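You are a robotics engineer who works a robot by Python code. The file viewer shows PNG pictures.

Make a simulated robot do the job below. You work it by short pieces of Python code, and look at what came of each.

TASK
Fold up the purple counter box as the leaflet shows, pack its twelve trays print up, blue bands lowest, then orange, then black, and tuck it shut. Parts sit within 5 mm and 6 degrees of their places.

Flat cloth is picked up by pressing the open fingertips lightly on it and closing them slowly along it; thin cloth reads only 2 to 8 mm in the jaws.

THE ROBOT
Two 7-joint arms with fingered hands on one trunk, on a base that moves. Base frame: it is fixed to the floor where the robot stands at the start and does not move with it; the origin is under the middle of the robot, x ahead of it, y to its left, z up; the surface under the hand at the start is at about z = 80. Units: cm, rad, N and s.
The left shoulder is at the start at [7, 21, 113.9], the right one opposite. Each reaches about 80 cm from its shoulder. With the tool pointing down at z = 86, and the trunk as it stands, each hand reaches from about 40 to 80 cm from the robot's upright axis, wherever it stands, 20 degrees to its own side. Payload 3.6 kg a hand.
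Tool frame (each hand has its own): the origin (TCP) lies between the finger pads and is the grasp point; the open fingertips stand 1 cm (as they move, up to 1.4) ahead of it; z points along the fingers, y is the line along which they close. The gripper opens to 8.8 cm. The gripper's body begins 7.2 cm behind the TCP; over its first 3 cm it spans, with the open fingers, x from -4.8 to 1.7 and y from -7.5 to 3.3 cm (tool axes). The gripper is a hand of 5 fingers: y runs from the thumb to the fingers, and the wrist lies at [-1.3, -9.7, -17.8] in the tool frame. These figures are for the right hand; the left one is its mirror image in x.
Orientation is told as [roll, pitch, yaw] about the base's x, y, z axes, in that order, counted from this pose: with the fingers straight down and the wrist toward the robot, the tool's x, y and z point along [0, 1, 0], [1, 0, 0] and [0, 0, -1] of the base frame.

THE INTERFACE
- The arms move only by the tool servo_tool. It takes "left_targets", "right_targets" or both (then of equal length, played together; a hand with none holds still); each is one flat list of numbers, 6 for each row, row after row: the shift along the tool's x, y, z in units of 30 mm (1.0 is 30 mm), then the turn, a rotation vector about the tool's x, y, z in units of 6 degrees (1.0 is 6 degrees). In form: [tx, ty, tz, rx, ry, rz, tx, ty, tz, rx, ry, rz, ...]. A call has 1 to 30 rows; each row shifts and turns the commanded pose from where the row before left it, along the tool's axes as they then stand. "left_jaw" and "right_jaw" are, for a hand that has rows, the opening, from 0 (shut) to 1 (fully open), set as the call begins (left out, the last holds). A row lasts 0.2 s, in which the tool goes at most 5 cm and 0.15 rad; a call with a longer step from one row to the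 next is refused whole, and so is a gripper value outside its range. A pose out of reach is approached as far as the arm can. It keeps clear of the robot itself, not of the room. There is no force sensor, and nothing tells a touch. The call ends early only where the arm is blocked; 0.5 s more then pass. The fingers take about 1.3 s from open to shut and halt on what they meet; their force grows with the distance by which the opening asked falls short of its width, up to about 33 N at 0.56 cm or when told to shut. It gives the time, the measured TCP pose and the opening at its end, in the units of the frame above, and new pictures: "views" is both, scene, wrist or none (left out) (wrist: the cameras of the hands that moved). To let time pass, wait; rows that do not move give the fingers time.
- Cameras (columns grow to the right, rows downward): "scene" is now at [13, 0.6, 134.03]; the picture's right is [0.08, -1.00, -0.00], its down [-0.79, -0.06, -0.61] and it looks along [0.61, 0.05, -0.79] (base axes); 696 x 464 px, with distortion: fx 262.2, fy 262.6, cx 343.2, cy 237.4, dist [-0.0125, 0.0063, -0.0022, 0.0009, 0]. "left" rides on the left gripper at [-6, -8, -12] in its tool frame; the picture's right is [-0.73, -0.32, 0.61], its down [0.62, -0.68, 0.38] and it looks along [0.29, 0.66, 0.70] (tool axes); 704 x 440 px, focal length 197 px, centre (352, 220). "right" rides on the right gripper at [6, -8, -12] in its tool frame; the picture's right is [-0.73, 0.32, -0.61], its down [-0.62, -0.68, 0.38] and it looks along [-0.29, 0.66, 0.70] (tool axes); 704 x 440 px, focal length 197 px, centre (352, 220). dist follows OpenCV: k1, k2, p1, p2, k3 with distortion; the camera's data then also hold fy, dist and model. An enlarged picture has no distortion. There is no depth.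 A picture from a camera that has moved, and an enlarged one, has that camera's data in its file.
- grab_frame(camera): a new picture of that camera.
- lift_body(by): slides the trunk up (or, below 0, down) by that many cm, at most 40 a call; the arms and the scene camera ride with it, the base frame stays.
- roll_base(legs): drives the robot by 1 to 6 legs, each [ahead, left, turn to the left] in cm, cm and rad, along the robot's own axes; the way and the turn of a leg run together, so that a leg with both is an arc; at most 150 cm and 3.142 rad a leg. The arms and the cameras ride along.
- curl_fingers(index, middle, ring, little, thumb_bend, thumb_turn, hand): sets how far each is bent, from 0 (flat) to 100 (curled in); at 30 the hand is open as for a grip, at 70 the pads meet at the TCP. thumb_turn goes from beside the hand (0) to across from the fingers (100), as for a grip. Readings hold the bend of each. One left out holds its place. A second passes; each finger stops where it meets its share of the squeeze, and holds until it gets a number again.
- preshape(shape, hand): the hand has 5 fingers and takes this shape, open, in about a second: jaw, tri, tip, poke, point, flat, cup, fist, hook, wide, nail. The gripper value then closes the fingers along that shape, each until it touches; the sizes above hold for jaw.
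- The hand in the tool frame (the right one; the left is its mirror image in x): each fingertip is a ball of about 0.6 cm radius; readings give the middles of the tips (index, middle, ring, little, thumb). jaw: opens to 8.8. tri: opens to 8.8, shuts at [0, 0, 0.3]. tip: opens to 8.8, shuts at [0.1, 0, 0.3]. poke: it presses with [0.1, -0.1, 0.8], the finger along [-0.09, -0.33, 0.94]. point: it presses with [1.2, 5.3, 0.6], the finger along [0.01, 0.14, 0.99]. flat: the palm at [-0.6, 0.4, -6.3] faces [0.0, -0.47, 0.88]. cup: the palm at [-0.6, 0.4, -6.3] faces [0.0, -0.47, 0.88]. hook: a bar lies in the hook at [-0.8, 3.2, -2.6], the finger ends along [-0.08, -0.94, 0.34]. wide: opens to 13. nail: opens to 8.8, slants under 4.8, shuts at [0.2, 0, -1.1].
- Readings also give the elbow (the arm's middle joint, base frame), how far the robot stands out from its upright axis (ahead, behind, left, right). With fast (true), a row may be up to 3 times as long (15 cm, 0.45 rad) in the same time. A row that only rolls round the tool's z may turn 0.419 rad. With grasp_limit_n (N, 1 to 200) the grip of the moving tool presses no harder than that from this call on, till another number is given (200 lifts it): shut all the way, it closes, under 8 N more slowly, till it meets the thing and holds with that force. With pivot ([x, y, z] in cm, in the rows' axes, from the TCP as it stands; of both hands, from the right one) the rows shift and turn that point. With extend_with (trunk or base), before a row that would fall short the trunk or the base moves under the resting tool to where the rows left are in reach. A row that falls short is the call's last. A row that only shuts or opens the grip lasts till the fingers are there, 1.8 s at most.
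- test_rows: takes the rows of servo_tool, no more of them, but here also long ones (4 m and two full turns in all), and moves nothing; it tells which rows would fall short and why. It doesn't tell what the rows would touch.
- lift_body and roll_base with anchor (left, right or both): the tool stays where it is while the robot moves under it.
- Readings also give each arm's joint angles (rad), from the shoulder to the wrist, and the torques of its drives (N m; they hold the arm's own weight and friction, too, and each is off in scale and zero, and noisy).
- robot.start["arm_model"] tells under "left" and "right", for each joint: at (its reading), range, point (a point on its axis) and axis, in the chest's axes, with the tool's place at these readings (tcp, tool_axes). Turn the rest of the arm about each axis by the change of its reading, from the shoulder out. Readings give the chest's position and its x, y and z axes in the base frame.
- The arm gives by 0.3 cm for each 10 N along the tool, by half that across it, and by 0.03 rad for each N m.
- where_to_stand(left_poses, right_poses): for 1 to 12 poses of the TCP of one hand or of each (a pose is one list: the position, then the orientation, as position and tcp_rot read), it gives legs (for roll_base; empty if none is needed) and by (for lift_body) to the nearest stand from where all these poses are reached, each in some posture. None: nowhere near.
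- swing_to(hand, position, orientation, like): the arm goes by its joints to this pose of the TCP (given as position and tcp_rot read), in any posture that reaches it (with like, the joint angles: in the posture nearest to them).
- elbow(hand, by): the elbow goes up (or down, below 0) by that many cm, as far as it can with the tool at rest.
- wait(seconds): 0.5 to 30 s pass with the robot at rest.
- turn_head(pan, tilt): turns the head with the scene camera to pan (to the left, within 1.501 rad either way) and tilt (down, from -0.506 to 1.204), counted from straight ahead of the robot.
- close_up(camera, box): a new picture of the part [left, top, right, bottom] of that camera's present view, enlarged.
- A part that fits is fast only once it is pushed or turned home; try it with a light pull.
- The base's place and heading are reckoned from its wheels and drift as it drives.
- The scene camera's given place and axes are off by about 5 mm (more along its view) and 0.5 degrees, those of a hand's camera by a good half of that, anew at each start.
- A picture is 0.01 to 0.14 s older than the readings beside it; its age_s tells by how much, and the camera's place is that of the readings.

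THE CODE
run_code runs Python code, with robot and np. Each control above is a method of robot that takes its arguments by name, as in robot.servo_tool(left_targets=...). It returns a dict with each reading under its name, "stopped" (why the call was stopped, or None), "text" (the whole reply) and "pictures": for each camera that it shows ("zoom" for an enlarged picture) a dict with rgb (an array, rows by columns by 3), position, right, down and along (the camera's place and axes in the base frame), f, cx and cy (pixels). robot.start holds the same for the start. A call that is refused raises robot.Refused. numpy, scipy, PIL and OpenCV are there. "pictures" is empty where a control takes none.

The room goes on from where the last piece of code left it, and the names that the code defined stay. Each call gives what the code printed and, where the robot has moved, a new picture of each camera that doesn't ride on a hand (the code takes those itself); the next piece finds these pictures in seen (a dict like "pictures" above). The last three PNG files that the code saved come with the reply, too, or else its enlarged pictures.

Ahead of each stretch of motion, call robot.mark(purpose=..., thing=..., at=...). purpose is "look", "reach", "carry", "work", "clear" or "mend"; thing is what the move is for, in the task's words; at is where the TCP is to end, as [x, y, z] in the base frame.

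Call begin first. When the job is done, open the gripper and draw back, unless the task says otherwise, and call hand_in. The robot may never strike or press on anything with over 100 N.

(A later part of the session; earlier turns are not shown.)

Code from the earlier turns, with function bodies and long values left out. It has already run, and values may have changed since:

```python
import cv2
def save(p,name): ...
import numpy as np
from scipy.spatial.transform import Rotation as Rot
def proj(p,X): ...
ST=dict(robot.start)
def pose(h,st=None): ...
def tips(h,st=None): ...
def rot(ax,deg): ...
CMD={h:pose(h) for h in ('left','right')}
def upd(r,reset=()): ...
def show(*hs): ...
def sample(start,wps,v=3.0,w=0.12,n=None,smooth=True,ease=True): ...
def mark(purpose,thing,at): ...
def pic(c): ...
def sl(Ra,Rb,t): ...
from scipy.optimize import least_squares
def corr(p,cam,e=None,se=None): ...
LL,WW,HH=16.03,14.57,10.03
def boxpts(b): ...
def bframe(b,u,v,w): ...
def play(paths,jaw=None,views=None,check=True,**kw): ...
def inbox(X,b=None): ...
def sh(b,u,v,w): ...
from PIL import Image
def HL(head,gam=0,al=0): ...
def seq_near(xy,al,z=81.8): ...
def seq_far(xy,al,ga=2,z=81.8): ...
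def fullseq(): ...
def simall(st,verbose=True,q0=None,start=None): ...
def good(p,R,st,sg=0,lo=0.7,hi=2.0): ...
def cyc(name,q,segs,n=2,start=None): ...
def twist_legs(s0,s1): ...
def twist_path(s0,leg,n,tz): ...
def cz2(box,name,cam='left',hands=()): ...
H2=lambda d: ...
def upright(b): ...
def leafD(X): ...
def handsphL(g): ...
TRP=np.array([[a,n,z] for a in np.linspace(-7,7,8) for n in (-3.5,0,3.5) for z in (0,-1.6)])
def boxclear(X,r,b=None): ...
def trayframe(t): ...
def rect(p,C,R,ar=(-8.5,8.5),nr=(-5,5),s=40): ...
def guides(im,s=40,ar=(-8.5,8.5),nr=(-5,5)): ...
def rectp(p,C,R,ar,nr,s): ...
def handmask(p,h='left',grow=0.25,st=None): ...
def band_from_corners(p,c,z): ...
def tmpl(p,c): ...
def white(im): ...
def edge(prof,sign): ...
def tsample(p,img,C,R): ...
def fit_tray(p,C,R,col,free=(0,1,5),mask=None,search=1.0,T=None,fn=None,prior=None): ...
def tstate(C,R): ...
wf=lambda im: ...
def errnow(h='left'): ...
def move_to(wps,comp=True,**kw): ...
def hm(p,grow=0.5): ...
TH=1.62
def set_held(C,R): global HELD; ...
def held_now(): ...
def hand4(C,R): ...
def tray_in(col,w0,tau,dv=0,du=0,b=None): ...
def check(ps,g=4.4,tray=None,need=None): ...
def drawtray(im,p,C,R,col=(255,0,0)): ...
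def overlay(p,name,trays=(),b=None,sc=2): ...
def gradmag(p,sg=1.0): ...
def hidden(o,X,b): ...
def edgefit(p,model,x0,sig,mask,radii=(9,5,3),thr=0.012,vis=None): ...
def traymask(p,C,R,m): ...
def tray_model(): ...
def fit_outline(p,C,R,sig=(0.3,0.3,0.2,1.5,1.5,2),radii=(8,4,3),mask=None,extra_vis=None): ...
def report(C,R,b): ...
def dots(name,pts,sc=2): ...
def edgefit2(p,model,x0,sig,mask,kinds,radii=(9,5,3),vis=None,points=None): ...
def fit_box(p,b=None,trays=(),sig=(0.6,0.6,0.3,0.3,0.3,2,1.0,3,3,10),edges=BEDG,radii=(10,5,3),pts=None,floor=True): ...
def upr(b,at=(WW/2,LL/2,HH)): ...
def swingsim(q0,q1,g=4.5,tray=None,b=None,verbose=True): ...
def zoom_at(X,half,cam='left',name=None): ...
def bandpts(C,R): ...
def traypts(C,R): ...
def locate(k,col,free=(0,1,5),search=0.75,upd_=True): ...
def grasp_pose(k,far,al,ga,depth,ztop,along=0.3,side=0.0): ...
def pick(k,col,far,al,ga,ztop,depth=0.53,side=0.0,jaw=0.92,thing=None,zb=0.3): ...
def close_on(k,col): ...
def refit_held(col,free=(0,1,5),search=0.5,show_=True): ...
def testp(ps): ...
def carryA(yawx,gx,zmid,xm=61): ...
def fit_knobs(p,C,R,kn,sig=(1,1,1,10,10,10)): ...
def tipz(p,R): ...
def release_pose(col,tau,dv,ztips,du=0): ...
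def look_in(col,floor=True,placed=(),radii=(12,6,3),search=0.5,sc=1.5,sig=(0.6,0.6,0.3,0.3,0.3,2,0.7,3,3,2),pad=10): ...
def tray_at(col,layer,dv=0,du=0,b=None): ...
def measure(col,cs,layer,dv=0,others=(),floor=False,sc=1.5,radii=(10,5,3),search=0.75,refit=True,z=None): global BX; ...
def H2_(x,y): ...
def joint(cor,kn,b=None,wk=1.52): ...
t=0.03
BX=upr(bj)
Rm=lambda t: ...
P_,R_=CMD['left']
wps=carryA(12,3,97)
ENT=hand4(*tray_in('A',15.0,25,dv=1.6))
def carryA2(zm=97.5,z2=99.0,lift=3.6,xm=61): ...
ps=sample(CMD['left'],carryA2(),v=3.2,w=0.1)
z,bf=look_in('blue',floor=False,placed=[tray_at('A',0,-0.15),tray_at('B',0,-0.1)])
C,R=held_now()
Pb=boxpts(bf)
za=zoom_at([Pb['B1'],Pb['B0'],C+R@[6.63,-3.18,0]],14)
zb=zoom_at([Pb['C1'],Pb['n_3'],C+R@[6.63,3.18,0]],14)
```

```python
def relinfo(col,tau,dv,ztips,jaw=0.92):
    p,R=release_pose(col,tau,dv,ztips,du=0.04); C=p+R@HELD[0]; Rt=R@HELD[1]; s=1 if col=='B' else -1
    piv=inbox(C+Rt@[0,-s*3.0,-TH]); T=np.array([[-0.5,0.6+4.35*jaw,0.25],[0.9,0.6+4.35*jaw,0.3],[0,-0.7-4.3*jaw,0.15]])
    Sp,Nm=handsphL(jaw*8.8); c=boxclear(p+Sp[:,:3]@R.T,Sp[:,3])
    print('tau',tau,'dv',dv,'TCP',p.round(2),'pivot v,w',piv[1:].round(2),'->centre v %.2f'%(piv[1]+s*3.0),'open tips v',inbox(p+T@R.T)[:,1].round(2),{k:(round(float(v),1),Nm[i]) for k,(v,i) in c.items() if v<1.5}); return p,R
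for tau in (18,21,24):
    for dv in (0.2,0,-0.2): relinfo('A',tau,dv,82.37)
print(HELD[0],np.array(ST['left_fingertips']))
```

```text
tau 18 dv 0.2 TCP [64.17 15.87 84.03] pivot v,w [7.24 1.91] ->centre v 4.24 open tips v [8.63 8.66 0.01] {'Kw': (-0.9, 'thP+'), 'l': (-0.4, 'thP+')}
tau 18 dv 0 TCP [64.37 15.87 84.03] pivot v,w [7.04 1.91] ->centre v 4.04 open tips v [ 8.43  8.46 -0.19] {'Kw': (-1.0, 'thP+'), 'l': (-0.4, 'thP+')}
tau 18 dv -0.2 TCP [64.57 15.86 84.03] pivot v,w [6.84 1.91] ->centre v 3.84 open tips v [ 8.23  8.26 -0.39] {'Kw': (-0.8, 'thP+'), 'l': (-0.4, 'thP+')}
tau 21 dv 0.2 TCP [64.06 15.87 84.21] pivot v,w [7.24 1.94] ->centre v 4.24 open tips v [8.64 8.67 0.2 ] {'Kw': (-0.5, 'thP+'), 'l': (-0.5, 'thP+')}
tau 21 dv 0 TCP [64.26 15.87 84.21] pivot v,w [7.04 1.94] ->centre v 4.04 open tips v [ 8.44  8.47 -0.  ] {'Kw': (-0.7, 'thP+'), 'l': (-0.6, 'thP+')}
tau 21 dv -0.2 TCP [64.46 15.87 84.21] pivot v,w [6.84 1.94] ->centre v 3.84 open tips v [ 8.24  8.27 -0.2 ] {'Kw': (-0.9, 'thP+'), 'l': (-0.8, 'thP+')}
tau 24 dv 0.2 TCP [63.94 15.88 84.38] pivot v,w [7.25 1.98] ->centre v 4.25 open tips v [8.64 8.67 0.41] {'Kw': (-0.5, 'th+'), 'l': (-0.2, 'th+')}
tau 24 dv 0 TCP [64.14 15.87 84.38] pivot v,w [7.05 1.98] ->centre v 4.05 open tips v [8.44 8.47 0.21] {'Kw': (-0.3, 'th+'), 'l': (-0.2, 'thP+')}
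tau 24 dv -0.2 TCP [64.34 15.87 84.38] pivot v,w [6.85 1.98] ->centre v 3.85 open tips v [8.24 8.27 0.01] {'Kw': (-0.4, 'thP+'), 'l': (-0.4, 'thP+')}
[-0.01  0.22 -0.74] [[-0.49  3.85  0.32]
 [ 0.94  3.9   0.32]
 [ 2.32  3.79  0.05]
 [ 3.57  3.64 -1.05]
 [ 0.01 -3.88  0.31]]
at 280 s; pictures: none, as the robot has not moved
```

```python
rp,rR=relinfo('A',24.5,-0.1,82.42)
e,E=errnow(); print(e)
ecomp=np.array([0.0,-0.12,0.0])
wps=[hand4(*tray_in('A',10.5,24.5,dv=1.4,du=0.04)),hand4(*tray_in('A',6,24.5,dv=0.55,du=0.04)),(rp+[-0.15,0,0.9],rR)]
ps=sample(CMD['left'],[(p-ecomp,E.T@R) for p,R in wps],v=2.0); o=check(ps,6.8,tray=HELD,need={'*':-0.25}); print(testp(ps))
mark('carry','third blue tray',rp); play({'left':ps}); show('left')
z,bf=look_in('blue',floor=True,placed=[tray_at('A',0,-0.15),tray_at('B',0,-0.1)],sig=(0.3,0.3,0.2,0.3,0.3,1,0.5,3,3,2))
```

```text
tau 24.5 dv -0.1 TCP [64.22 15.87 84.46] pivot v,w [6.95 2.03] ->centre v 3.95 open tips v [8.34 8.37 0.15] {'Kw': (-0.2, 'thP+'), 'l': (-0.2, 'thP+')}
[ 0.18  0.01 -0.06]
rows 8 {'T': (0.4, 'tray', 7), 'N': (0.1, 'tray', 3), 'Fw': (2.3, 'lit+', 4), 'Kw': (-0.6, 'th+', 7), 'w': (0.4, 'tray', 4), 'n': (0.1, 'tray', 2), 'l': (-0.6, 'th+', 6)} arm: m 0.26 clr 18.5 err 0.0 [ 1.18  1.87 -2.08  1.51 -1.18  0.85  0.35] [ 47.  23. 127.]
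Traceback (most recent call last):
  File "code205", line 6, in <module>
    ps=sample(CMD['left'],[(p-ecomp,E.T@R) for p,R in wps],v=2.0); o=check(ps,6.8,tray=HELD,need={'*':-0.25}); print(testp(ps))
                                                                     ~~~~~^^^^^^^^^^^^^^^^^^^^^^^^^^^^^^^^^^^
  File "code156", line 23, in check
    assert er<0.3 and cl>1.5 and res['leaf'][0]>1.5 and all(v[0]>=need.get(k,need['*']) for k,v in res.items()),'clearance'
           ^^^^^^^^^^^^^^^^^^^^^^^^^^^^^^^^^^^^^^^^^^^^^^^^^^^^^^^^^^^^^^^^^^^^^^^^^^^^^^^^^^^^^^^^^^^^^^^^^^^^
AssertionError: clearance
at 280 s; pictures: none, as the robot has not moved
```

```python
Sp,Nm=handsphL(6.8)
for s_,n_ in zip(Sp,Nm):
    if n_.startswith('th'): print(n_,s_.round(2))
p=corr(pic('left'),'left'); pp,Rh=pose('left')
z2=zoom_at(pp+Sp[[i for i,n in enumerate(Nm) if n.startswith('th')][:6],:3]@Rh.T,60)
im=np.ascontiguousarray(np.asarray(z2['rgb']).astype(np.uint8)); im=cv2.resize(im,None,fx=2,fy=2)
for s_,n_ in zip(Sp,Nm):
    if n_.startswith('th'):
        X=pp+Rh@s_[:3]; uv=proj(z2,X)[0]*2; dpt=(X-z2['position'])@z2['along']
        if dpt>2: cv2.circle(im,(int(uv[0]),int(uv[1])),int(s_[3]*z2['f']*2/dpt),(255,255,0),1)
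Image.fromarray(im).save('a.png')
```

```text
th [-0.   -6.8   0.2   0.62]
th+ [-0.   -6.61 -0.5   0.69]
th+ [-0.   -6.43 -1.2   0.76]
th+ [-0.   -6.24 -1.9   0.83]
th+ [-0.   -6.06 -2.6   0.9 ]
thP [-0.   -6.06 -2.6   0.9 ]
thP+ [-0.   -5.3  -3.82  1.05]
thP+ [-0.   -4.53 -5.05  1.2 ]
thP+ [-0.   -3.76 -6.28  1.35]
thP+ [-0.  -3.  -7.5  1.5]
at 280 s; pictures: a.png
```

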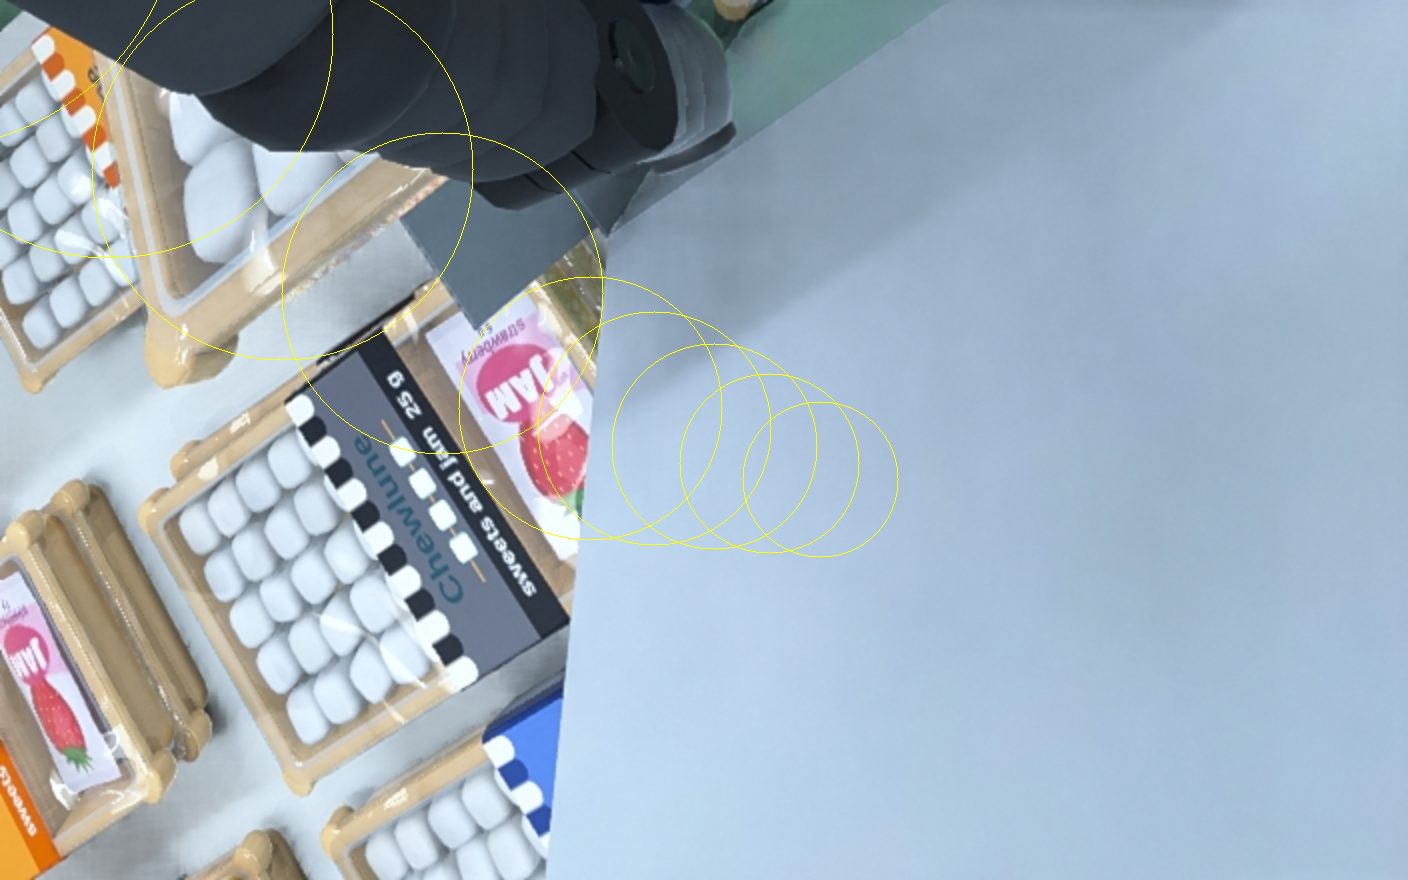

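```python
def relinfo(col,tau,dv,ztips,g=3.9,du=0.04):
    p,R=release_pose(col,tau,dv,ztips,du=du); C=p+R@HELD[0]; Rt=R@HELD[1]; s=1 if col=='B' else -1
    piv=inbox(C+Rt@[0,-s*3.0,-TH]); T=np.array(ST['left_fingertips'])[[0,1,4]]
    Sp,Nm=handsphL(g); c=boxclear(p+Sp[:,:3]@R.T,Sp[:,3])
    print('tau',tau,'dv',dv,'TCP',p.round(2),'pivot v,w',piv[1:].round(2),'->centre v %.2f'%(piv[1]+s*3.0),'tips v',inbox(p+T@R.T)[:,1].round(2),{k:(round(float(v),2),Nm[i]) for k,(v,i) in c.items() if v<1.5}); return p,R
rp,rR=relinfo('A',24.5,-0.1,82.42)
wps=[hand4(*tray_in('A',10.5,24.5,dv=1.2,du=0.04)),hand4(*tray_in('A',6,24.5,dv=0.5,du=0.04)),(rp+[-0.15,0,0.9],rR)]
ps=sample(CMD['left'],[(p-ecomp,E.T@R) for p,R in wps],v=2.0); o=check(ps,3.9,tray=HELD,need={'*':0.0}); print(testp(ps))
mark('carry','third blue tray',rp); play({'left':ps}); show('left')
z,bf=look_in('blue',floor=True,placed=[tray_at('A',0,-0.15),tray_at('B',0,-0.1)],sig=(0.3,0.3,0.2,0.3,0.3,1,0.5,3,3,2))
```

```text
tau 24.5 dv -0.1 TCP [64.22 15.87 84.46] pivot v,w [6.95 2.03] ->centre v 3.95 tips v [7.64 7.74 0.77] {'Kw': (0.18, 'th')}
rows 8 {'T': (0.4, 'tray', 7), 'N': (0.1, 'tray', 3), 'Kw': (0.3, 'th', 7), 'w': (0.4, 'tray', 4), 'n': (0.1, 'tray', 2), 'l': (0.9, 'th', 5)} arm: m 0.26 clr 18.5 err 0.0 [ 1.18  1.87 -2.08  1.51 -1.18  0.85  0.35] [ 47.  23. 127.]
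every row is in reach
left p [64.09 16.07 85.3 ] z [ 0.45 -0.07 -0.89] y [-0.89  0.06 -0.45] err [ 0.02  0.08 -0.06] 0.3deg gap 6.53 q [ 1.15  1.89 -2.05  1.53 -1.18  0.85  0.35]
band [-0.05 -0.16  0.1 ] 0.90 0.64
tray fit d [ 0.05 -0.03  0.01  0.17  0.47 -0.05] med 0.26 inl 0.88 n 43
box fit d [ -0.3   -0.13  -0.1    0.06   0.13  -0.07   0.06   5.79 -16.47   0.  ] med 0.18 inl 0.96 [53, 0, 14]
centre uvw [7.64 4.59 5.78] gapT [0.59 0.64] gapN [-0.07 -0.12] yaw 1.4 roll -24.6 pitch -0.3 phi 92.0
at 282 s; pictures: scene, a.png
```

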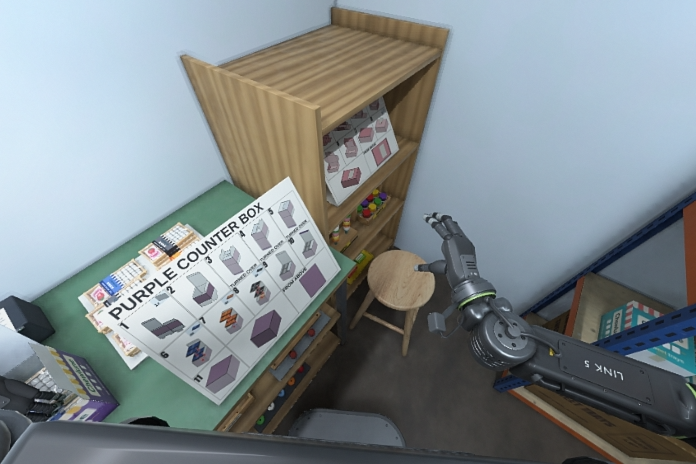

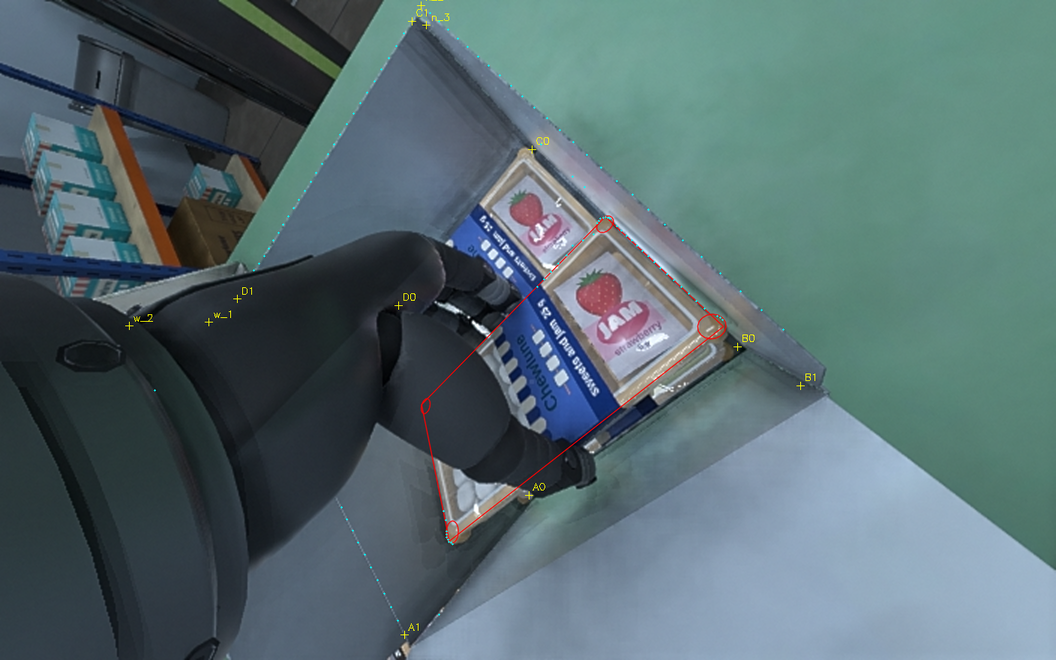

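```python
C,R=held_now(); report(C,R,BX); Pb=boxpts(BX)
za=zoom_at([Pb['B1'],Pb['B0'],C+R@[6.63,-3.18,0]],16); overlay(za,'a.png',[(C,R)],BX,sc=2)
zc=zoom_at([Pb['A1'],Pb['A0'],C+R@[-6.63,-3.18,0]],14); overlay(zc,'c.png',[(C,R)],BX,sc=1)
zb=zoom_at([Pb['C1'],Pb['C0'],C+R@[6.63,3.18,0]],14); overlay(zb,'b.png',[(C,R)],BX,sc=2)
```

```text
centre uvw [7.49 4.87 5.67] gapT [0.44 0.49] gapN [0.08 0.03] yaw 1.3 roll -24.5 pitch -0.2 phi 91.9
at 282 s; pictures: a.png, c.png, b.png
```

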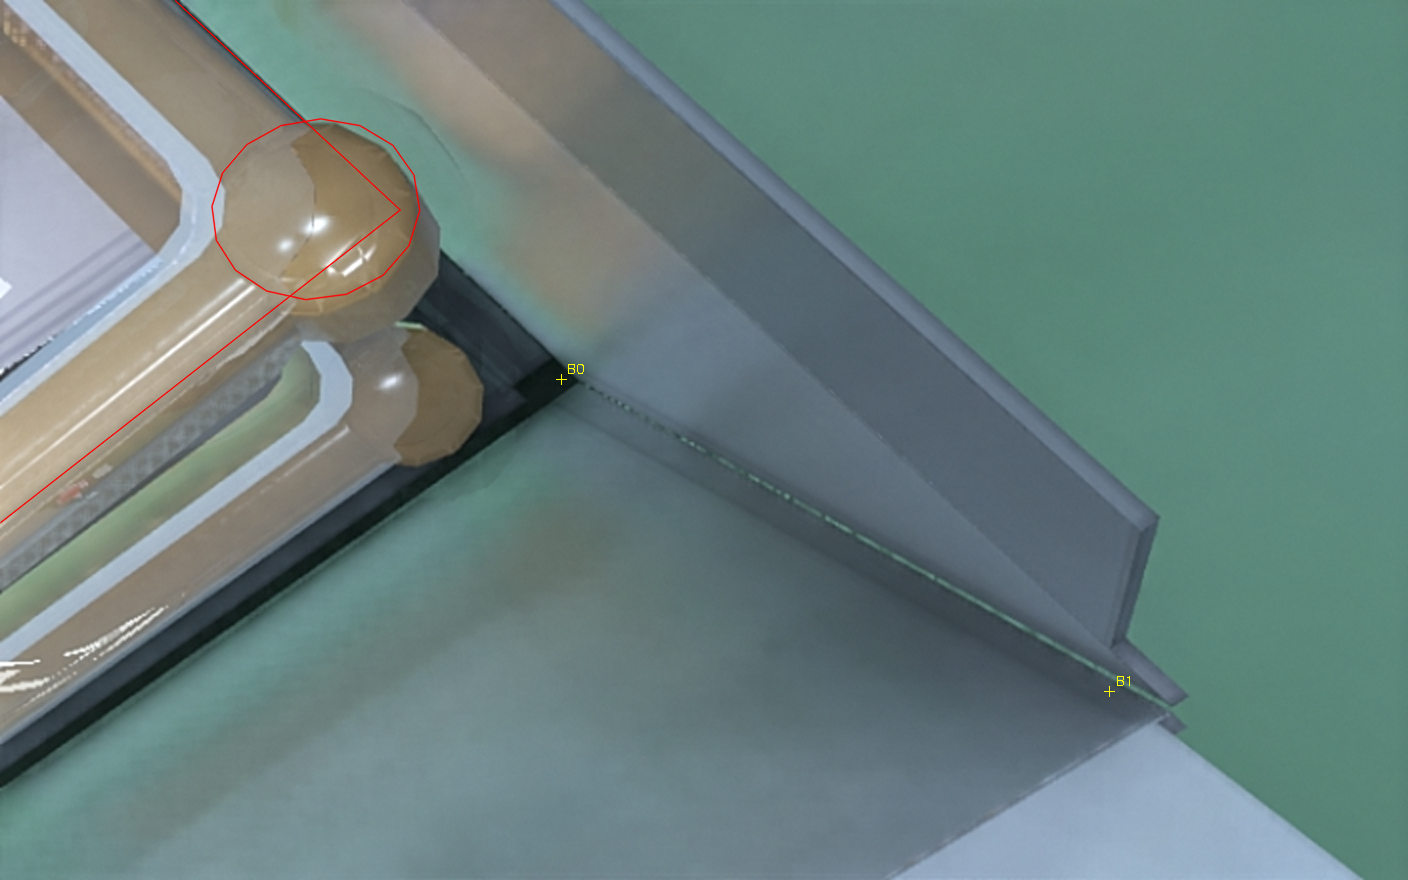

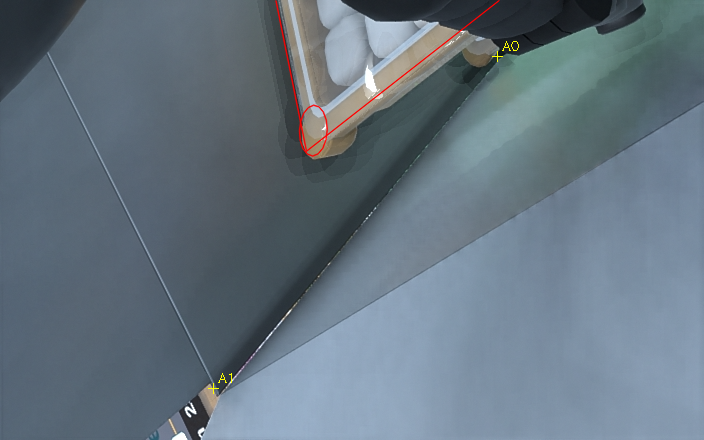

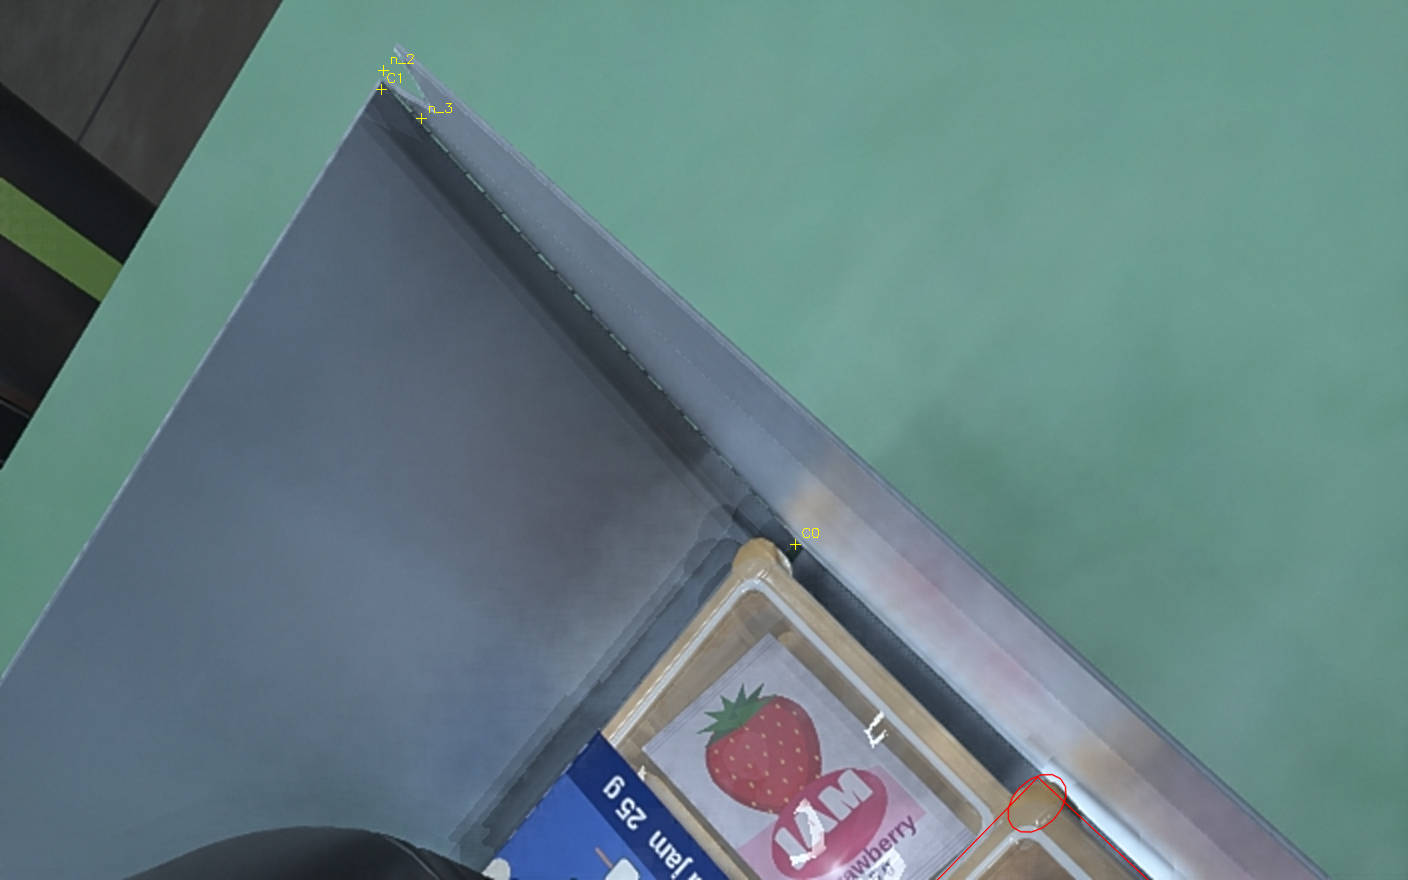

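```python
cor=[(za,(WW-t,t,0.0),H2_(577,381)),(za,(WW-t,t,HH),H2_(1168,713)),(zc,(t,t,HH),np.array([219.,393])),(zb,(WW-t,LL-t,0),H2_(801,549)),(zb,(WW-t,LL-t,HH),H2_(386,86))]
kn=[('B',zb,(1,1),H2_(762,566))]
bj=joint(cor,kn); report(C,R,bj); print(bj['p'],bj['phi'])
BX=upr(bj); BX['l']=-41; report(C,R,BX)
rp,rR=relinfo('A',24.5,-0.1,82.42,du=0.02); print(pose('left')[0])
```

```text
[ 0.12  0.1   0.05 -0.06  0.23 -0.12  0.2  -0.  ] {'B': array([ 7.15, 11.91,  1.  ])}
[ 0.1  0.8 -0.  -0.2  0.2  0.  -0.7 -1.4  0.   0.3  0.   0.  -0. ]
centre uvw [7.41 4.99 5.63] gapT [0.36 0.42] gapN [0.16 0.1 ] yaw 1.5 roll -24.7 pitch -0.2 phi 92.1
[68.29  8.65 80.3 ] 92.11740743792994
centre uvw [7.41 5.   5.62] gapT [0.35 0.41] gapN [0.17 0.11] yaw 1.5 roll -24.5 pitch -0.2 phi 92.1
tau 24.5 dv -0.1 TCP [64.19 15.94 84.47] pivot v,w [6.95 2.07] ->centre v 3.95 tips v [7.8  7.89 0.99] {'Kw': (0.35, 'th')}
[64.09 16.07 85.3 ]
at 282 s; pictures: none, as the robot has not moved
```

```python
print(ST['left_bend'])
move_to([(rp,rR)],n=2); show('left'); print(tips('left').round(2))
b_=ST['left_bend']
upd(robot.curl_fingers(hand='left',index=32,middle=32,ring=33,little=33,thumb_bend=b_[4]-3.5))
print(ST['left_bend'],inbox(tips('left')).round(2))
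z=zoom_at(np.vstack([traypts(*tray_at('A',1)),traypts(*tray_at('B',0))]),22); overlay(z,'a.png',[tray_at('A',1,0.0)],BX,sc=2)
```

```text
[40.0, 40.0, 41.0, 44.0, 41.0, 99.0]
left p [64.34 15.82 84.59] z [ 0.45 -0.07 -0.89] y [-0.89  0.07 -0.45] err [ 0.17 -0.04  0.06] 0.3deg gap 6.53 q [ 1.15  1.86 -2.08  1.51 -1.16  0.83  0.34]
[[61.1  16.54 82.55]
 [60.93 15.12 82.57]
 [60.78 13.76 82.9 ]
 [60.31 12.58 83.99]
 [67.88 15.55 86.1 ]]
[37.0, 32.0, 34.0, 43.0, 39.0, 98.0] [[7.59 7.99 1.97]
 [6.07 8.77 1.79]
 [4.73 8.67 2.27]
 [3.55 8.5  3.61]
 [6.94 0.67 6.06]]
at 284 s; pictures: scene, a.png
```

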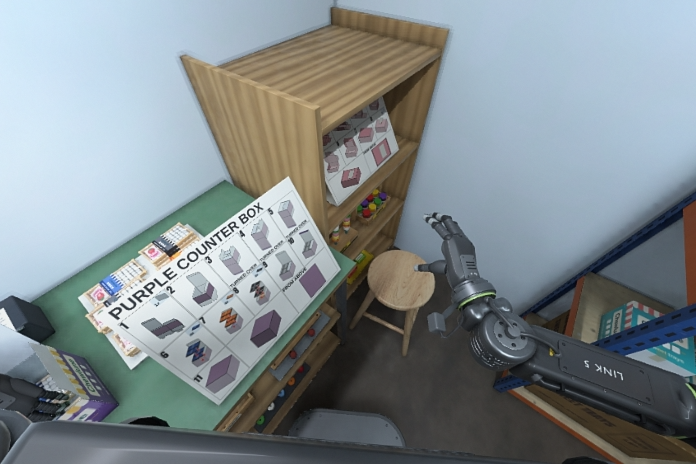

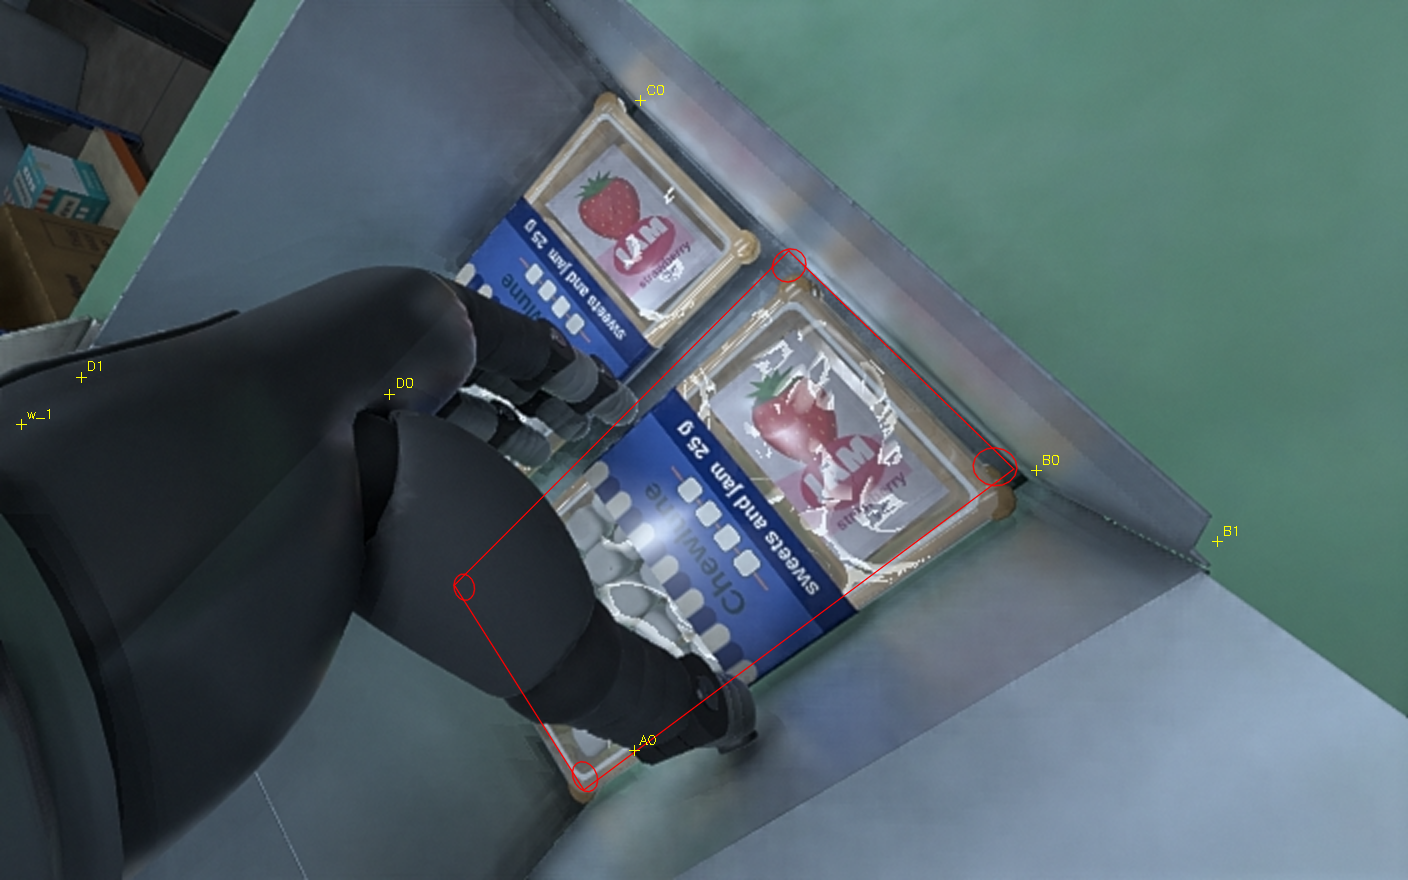

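```python
Pb=boxpts(BX)
za=zoom_at([Pb['B0'],sh(BX,14,3,3),Pb['B1']],22); overlay(za,'a.png',sc=2)
zb=zoom_at([Pb['C0'],sh(BX,14,7,3)],25); overlay(zb,'b.png',sc=2)
zc=zoom_at([Pb['A0'],Pb['A1']],18); overlay(zc,'c.png',sc=2)
```

```text
at 284 s; pictures: a.png, b.png, c.png
```

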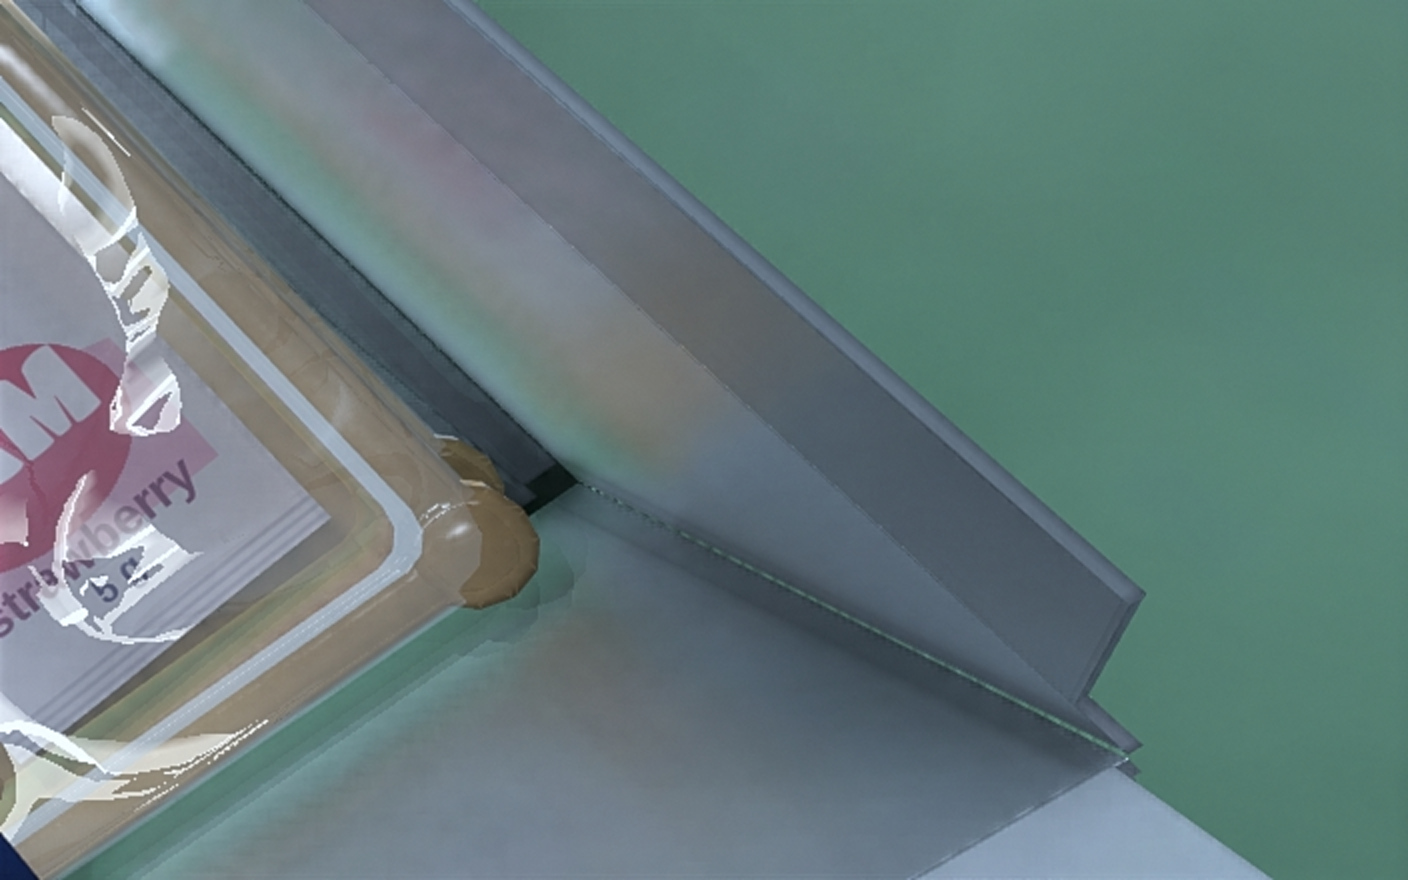

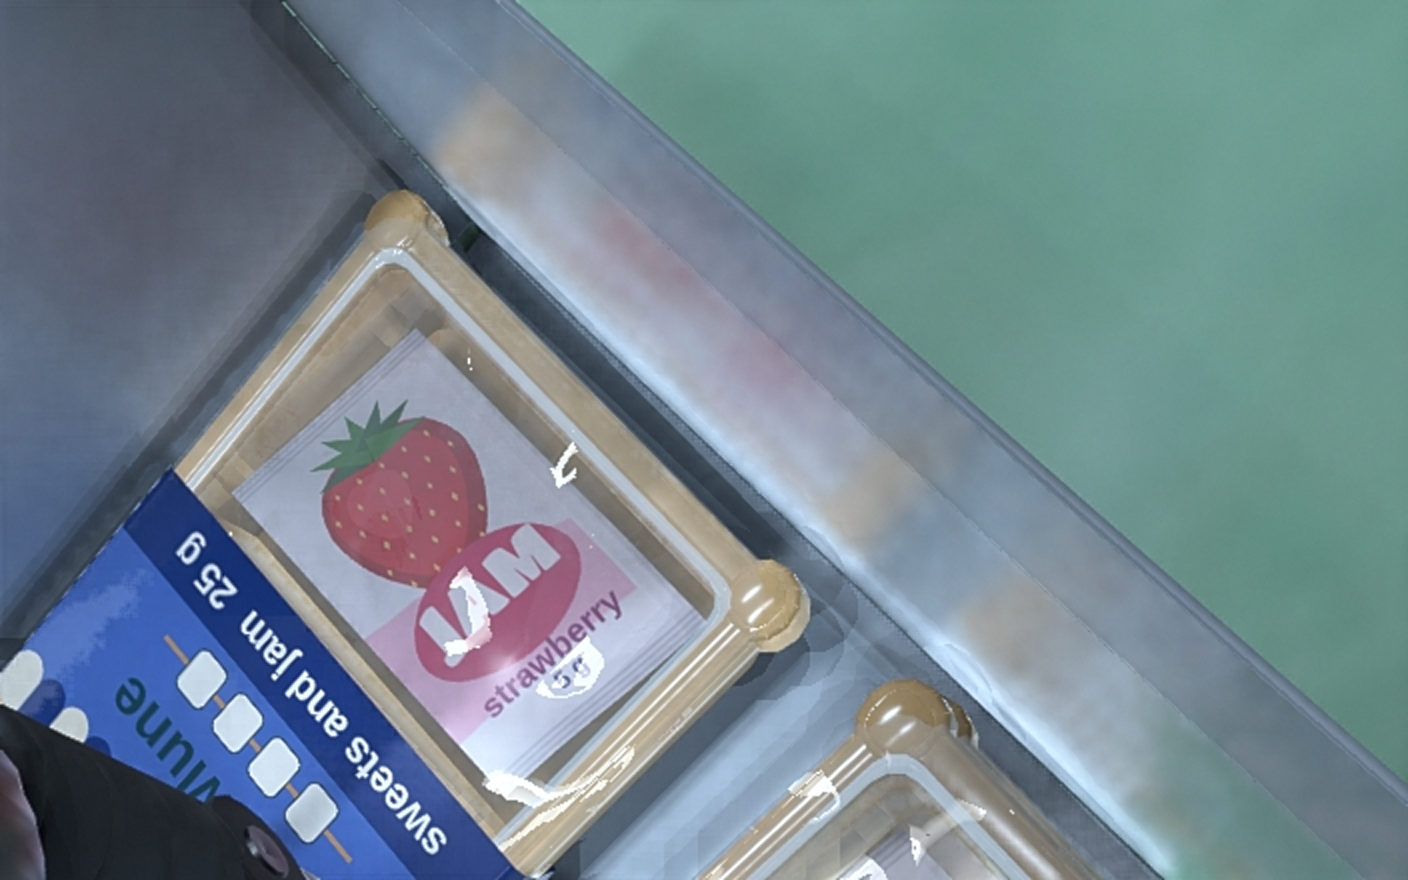

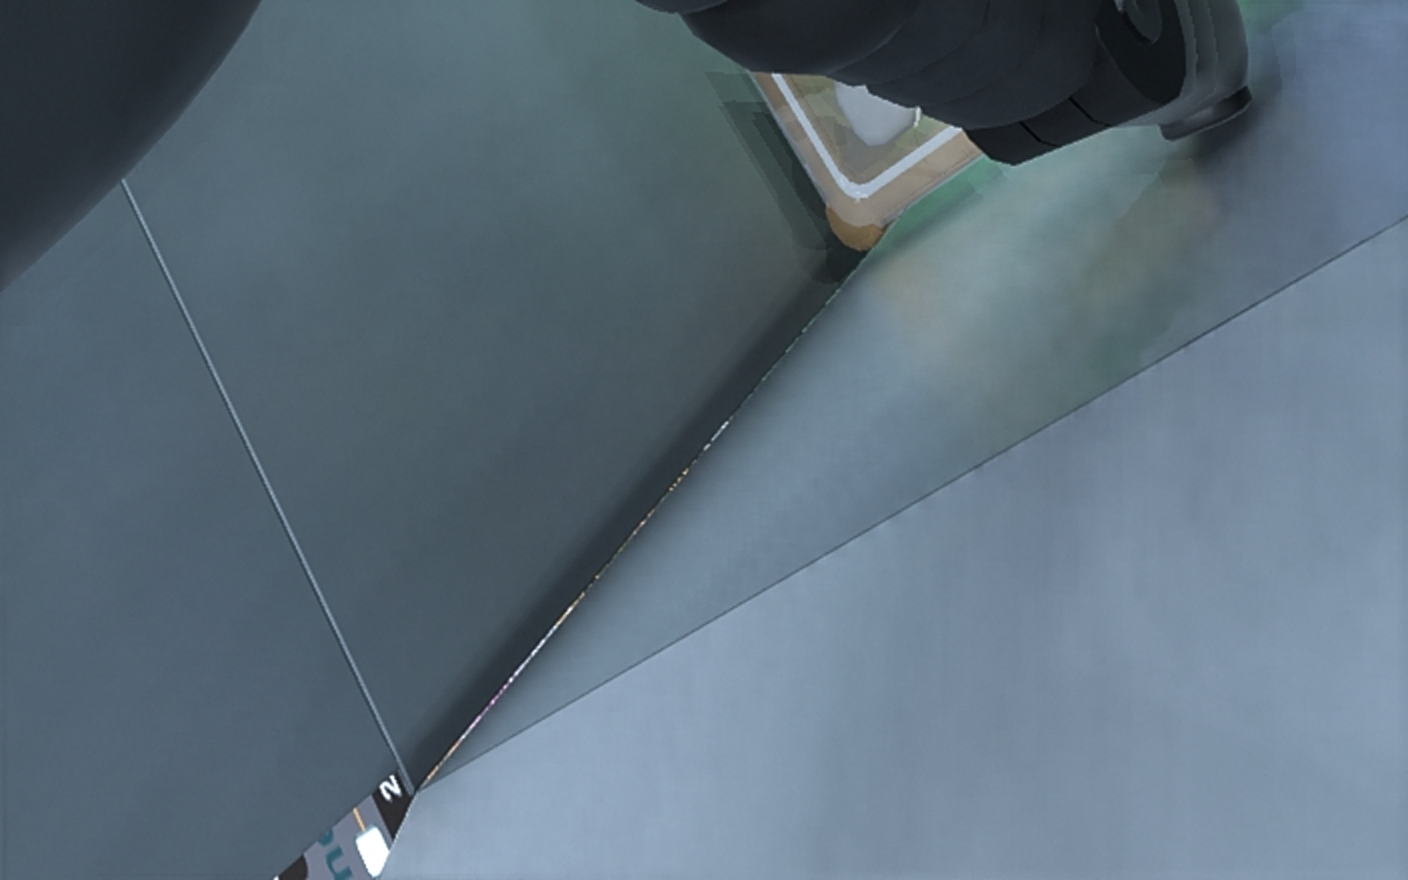

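```python
def joint(cor,kn,b=None,wk=1.35,sw=0.12):
    b=b or BX; c0=bframe(b,WW/2,LL/2,HH/2); names=sorted({k[0] for k in kn})
    def mk(x):
        Q=Rot.from_rotvec(np.radians(x[3:6])).as_matrix(); return dict(b,p=c0+x[:3]+Q@(b['p']-c0),R=Q@b['R'],phi=b['phi']+x[6])
    def res(x):
        bb=mk(x); out=[x[:8]/np.array([1,1,1,0.6,0.6,3,0.5,sw])]
        for p,(u,v,w),uv in cor: out.append((proj(p,sh(bb,u,v,w))[0]-uv)/1.5)
        for nm,p,(a,n),uv in kn:
            i=8+3*names.index(nm); cu,cv_,ya=x[i:i+3]; c=sh(bb,cu,cv_,wk+x[7]+1.625*(int(nm[1])-1)); R=bb['R']@rot([0,0,1],ya)
            out.append((proj(p,c+R@[a*6.63,n*3.18,0])[0]-uv)/2.0)
        for j in range(len(names)): out.append([(x[10+3*j]-1)/1.5])
        return np.concatenate(out)
    x0=np.r_[np.zeros(8),np.concatenate([[7.3,4.2 if n[0]=='A' else 11.9,1] for n in names])]
    s=least_squares(res,x0); print(s.x[:8].round(2),{n:s.x[8+3*i:11+3*i].round(2) for i,n in enumerate(names)}); print(s.fun[8:].round(1)); return mk(s.x)
cor=[(za,(WW-t,t,0.0),H2_(577,482)),(za,(WW-t,t,HH),H2_(1125,760)),(zc,(t,t,HH),H2_(416,791)),(zb,(WW-t,LL-t,0),H2_(479,231))]
kn=[('A2',za,(1,-1),H2_(472,548)),('A2',zb,(1,1),H2_(906,725)),('A2',zc,(-1,-1),H2_(858,213)),('B1',zb,(1,-1),H2_(764,603)),('B1',zb,(1,1),H2_(402,226)),('A1',za,(1,-1),H2_(448,484)),('A1',zb,(1,1),H2_(928,732))]
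bj=joint(cor,kn); print(bj['p'],bj['phi'])
```

```text
[ 0.11 -0.22  0.12 -0.05  0.17 -0.24  0.08 -0.01] {'A1': array([7.26, 3.85, 0.91]), 'A2': array([7.1 , 3.72, 0.18]), 'B1': array([ 7.21, 12.51,  0.62])}
[ 0.4  0.8 -0.1 -0.1  0.4 -0.2 -0.8 -0.7  0.1 -0.5  0.3  0.2 -0.9  0.7 -0.5 -0.6  0.7  0.7 -0.2 -0.3  0.4  0.4 -0.1 -0.5 -0.3]
[68.4   8.4  80.42] 92.19332702359911
at 284 s; pictures: none, as the robot has not moved
```

```python
BX=upr(bj); BX['l']=-41
p,R=CMD['left']; tilt=np.degrees(np.arcsin(-R[2,1])); print(tilt)
R1=R@rot([1,0,0],-(tilt-17)); print(R1[:,1])
X=sh(BX,7.2,12.2,0); X[2]=82.3+1.3
P=X-R1@[0.2,7.5,-0.8]; print(P,inbox(P))
ps=sample(CMD['left'],[(p+[-0.1,0,1.2],R),(P,R1)],v=1.2); o=check(ps,4.3); print(testp(ps))
mark('mend','blue tray in the front column',P); play({'left':ps})
upd(robot.curl_fingers(hand='left',index=12,middle=12,ring=45,little=45,thumb_bend=44))
print(ST['left_bend'],np.array(ST['left_fingertips']),tips('left').round(2),inbox(tips('left')).round(2))
z=zoom_at(np.vstack([traypts(*tray_at('A',1)),traypts(*tray_at('B',0))]),22); overlay(z,'a.png',[tray_at('B',0,0.0)],BX,sc=2)
```

```text
26.875146311160243
[-0.95  0.07 -0.29]
[64.04 15.45 85.02] [6.78 4.79 4.58]
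rows 4 {'T': (2.6, 'litP+', 3), 'Kw': (0.0, 'th', 3), 'w': (2.5, 'palm', 3), 'l': (1.1, 'th+', 2)} arm: m 0.36 clr 18.3 err 0.0 [ 1.17  1.76 -2.07  1.35 -1.03  1.06  0.24] [ 49.  21. 126.]
every row is in reach
[34.0, 18.0, 43.0, 45.0, 44.0, 99.0] [[-0.54  4.44  0.42]
 [ 0.9   6.82 -0.21]
 [ 2.31  3.54  0.07]
 [ 3.61  3.56 -1.02]
 [ 0.07 -3.47  0.32]] [[60.04 16.44 83.29]
 [57.46 15.21 83.23]
 [60.55 13.55 83.96]
 [60.11 12.31 85.04]
 [67.49 15.26 85.73]] [[ 7.52  8.85  2.85]
 [ 6.14 11.34  2.79]
 [ 4.67  8.16  3.52]
 [ 3.41  8.54  4.59]
 [ 6.79  1.33  5.29]]
at 287 s; pictures: scene, a.png
```

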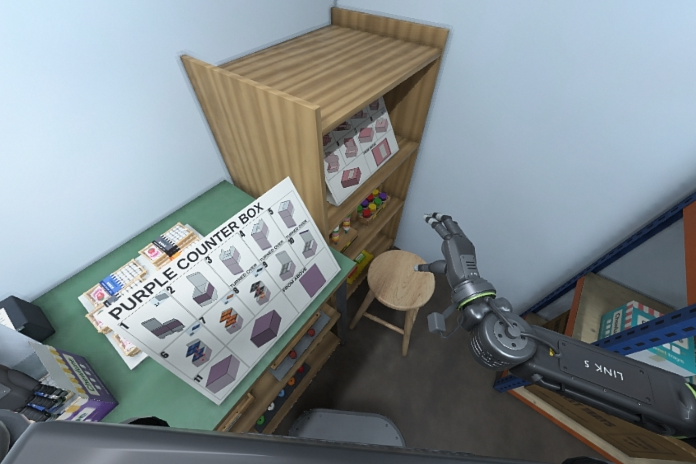

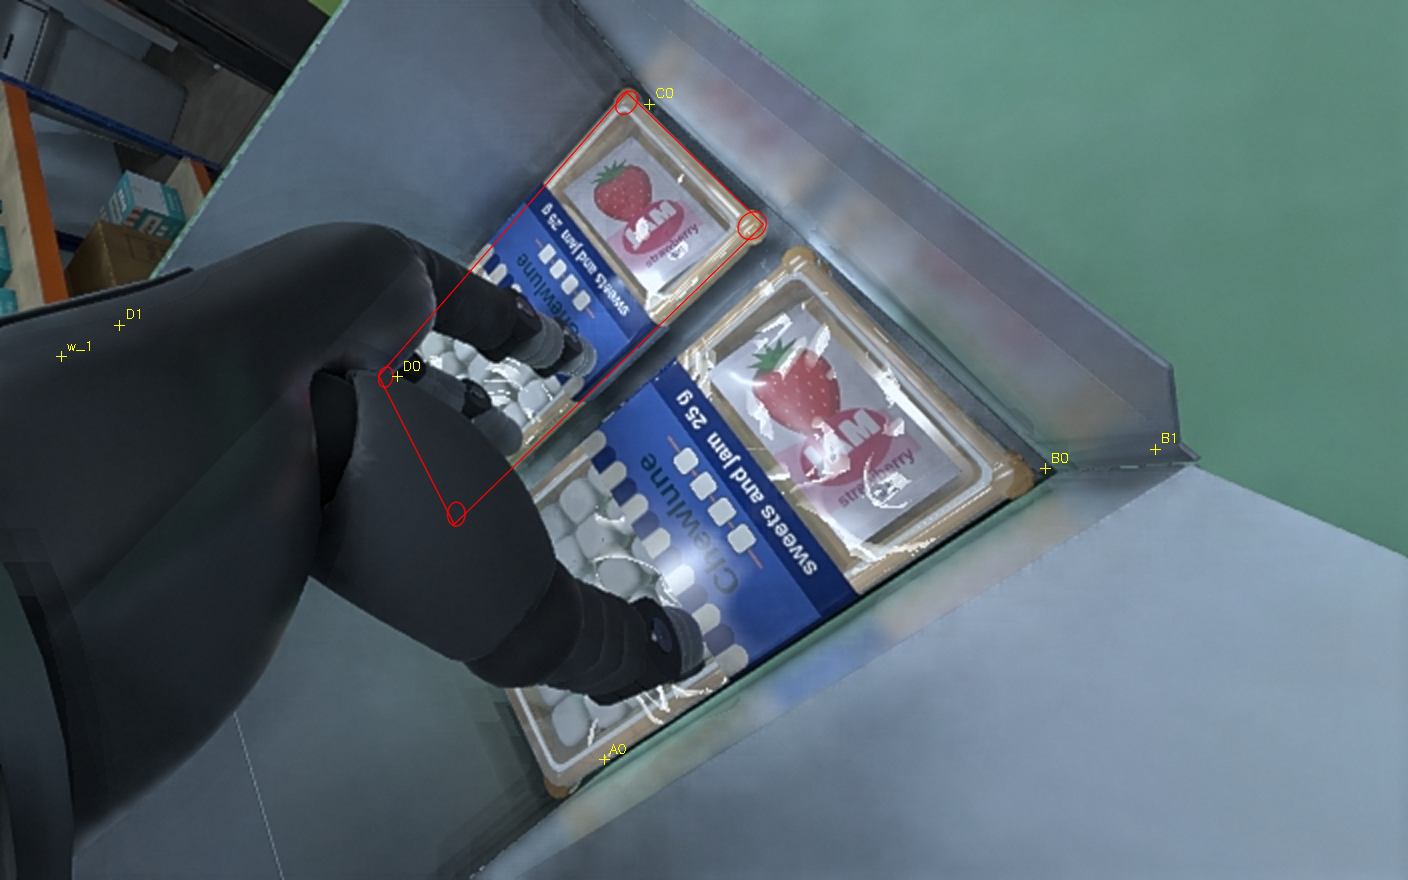

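```python
r=robot.grab_frame(camera='left'); print([k for k in r.keys()]); print(r['text'][:1500])
save(r['pictures']['left'],'l.png')
```

```text
['stopped', 'text', 'taken', 'pictures']
taken
at 287 s; pictures: l.png
```

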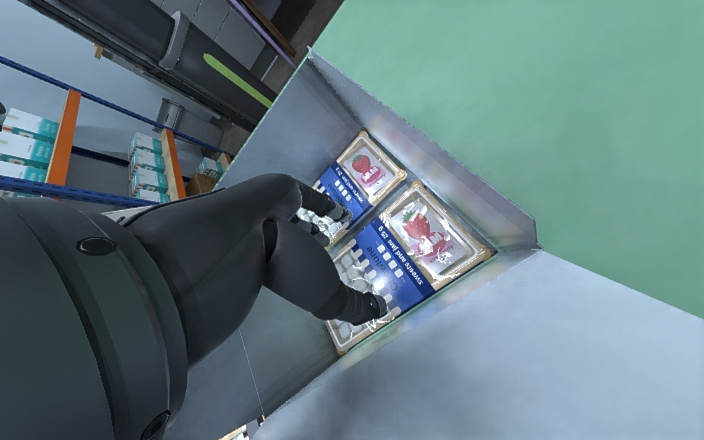

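```python
z2=zoom_at(tips('left')[:3],35); overlay(z2,'a.png',sc=2)
im=np.array(Image.open('a.png'))
for X in tips('left')[:4]:
    uv=proj(z2,X)[0]*2; dpt=(X-z2['position'])@z2['along']; cv2.circle(im,(int(uv[0]),int(uv[1])),int(0.6*z2['f']*2/dpt),(255,255,0),1)
Image.fromarray(im).save('a.png')
```

```text
at 287 s; pictures: a.png
```

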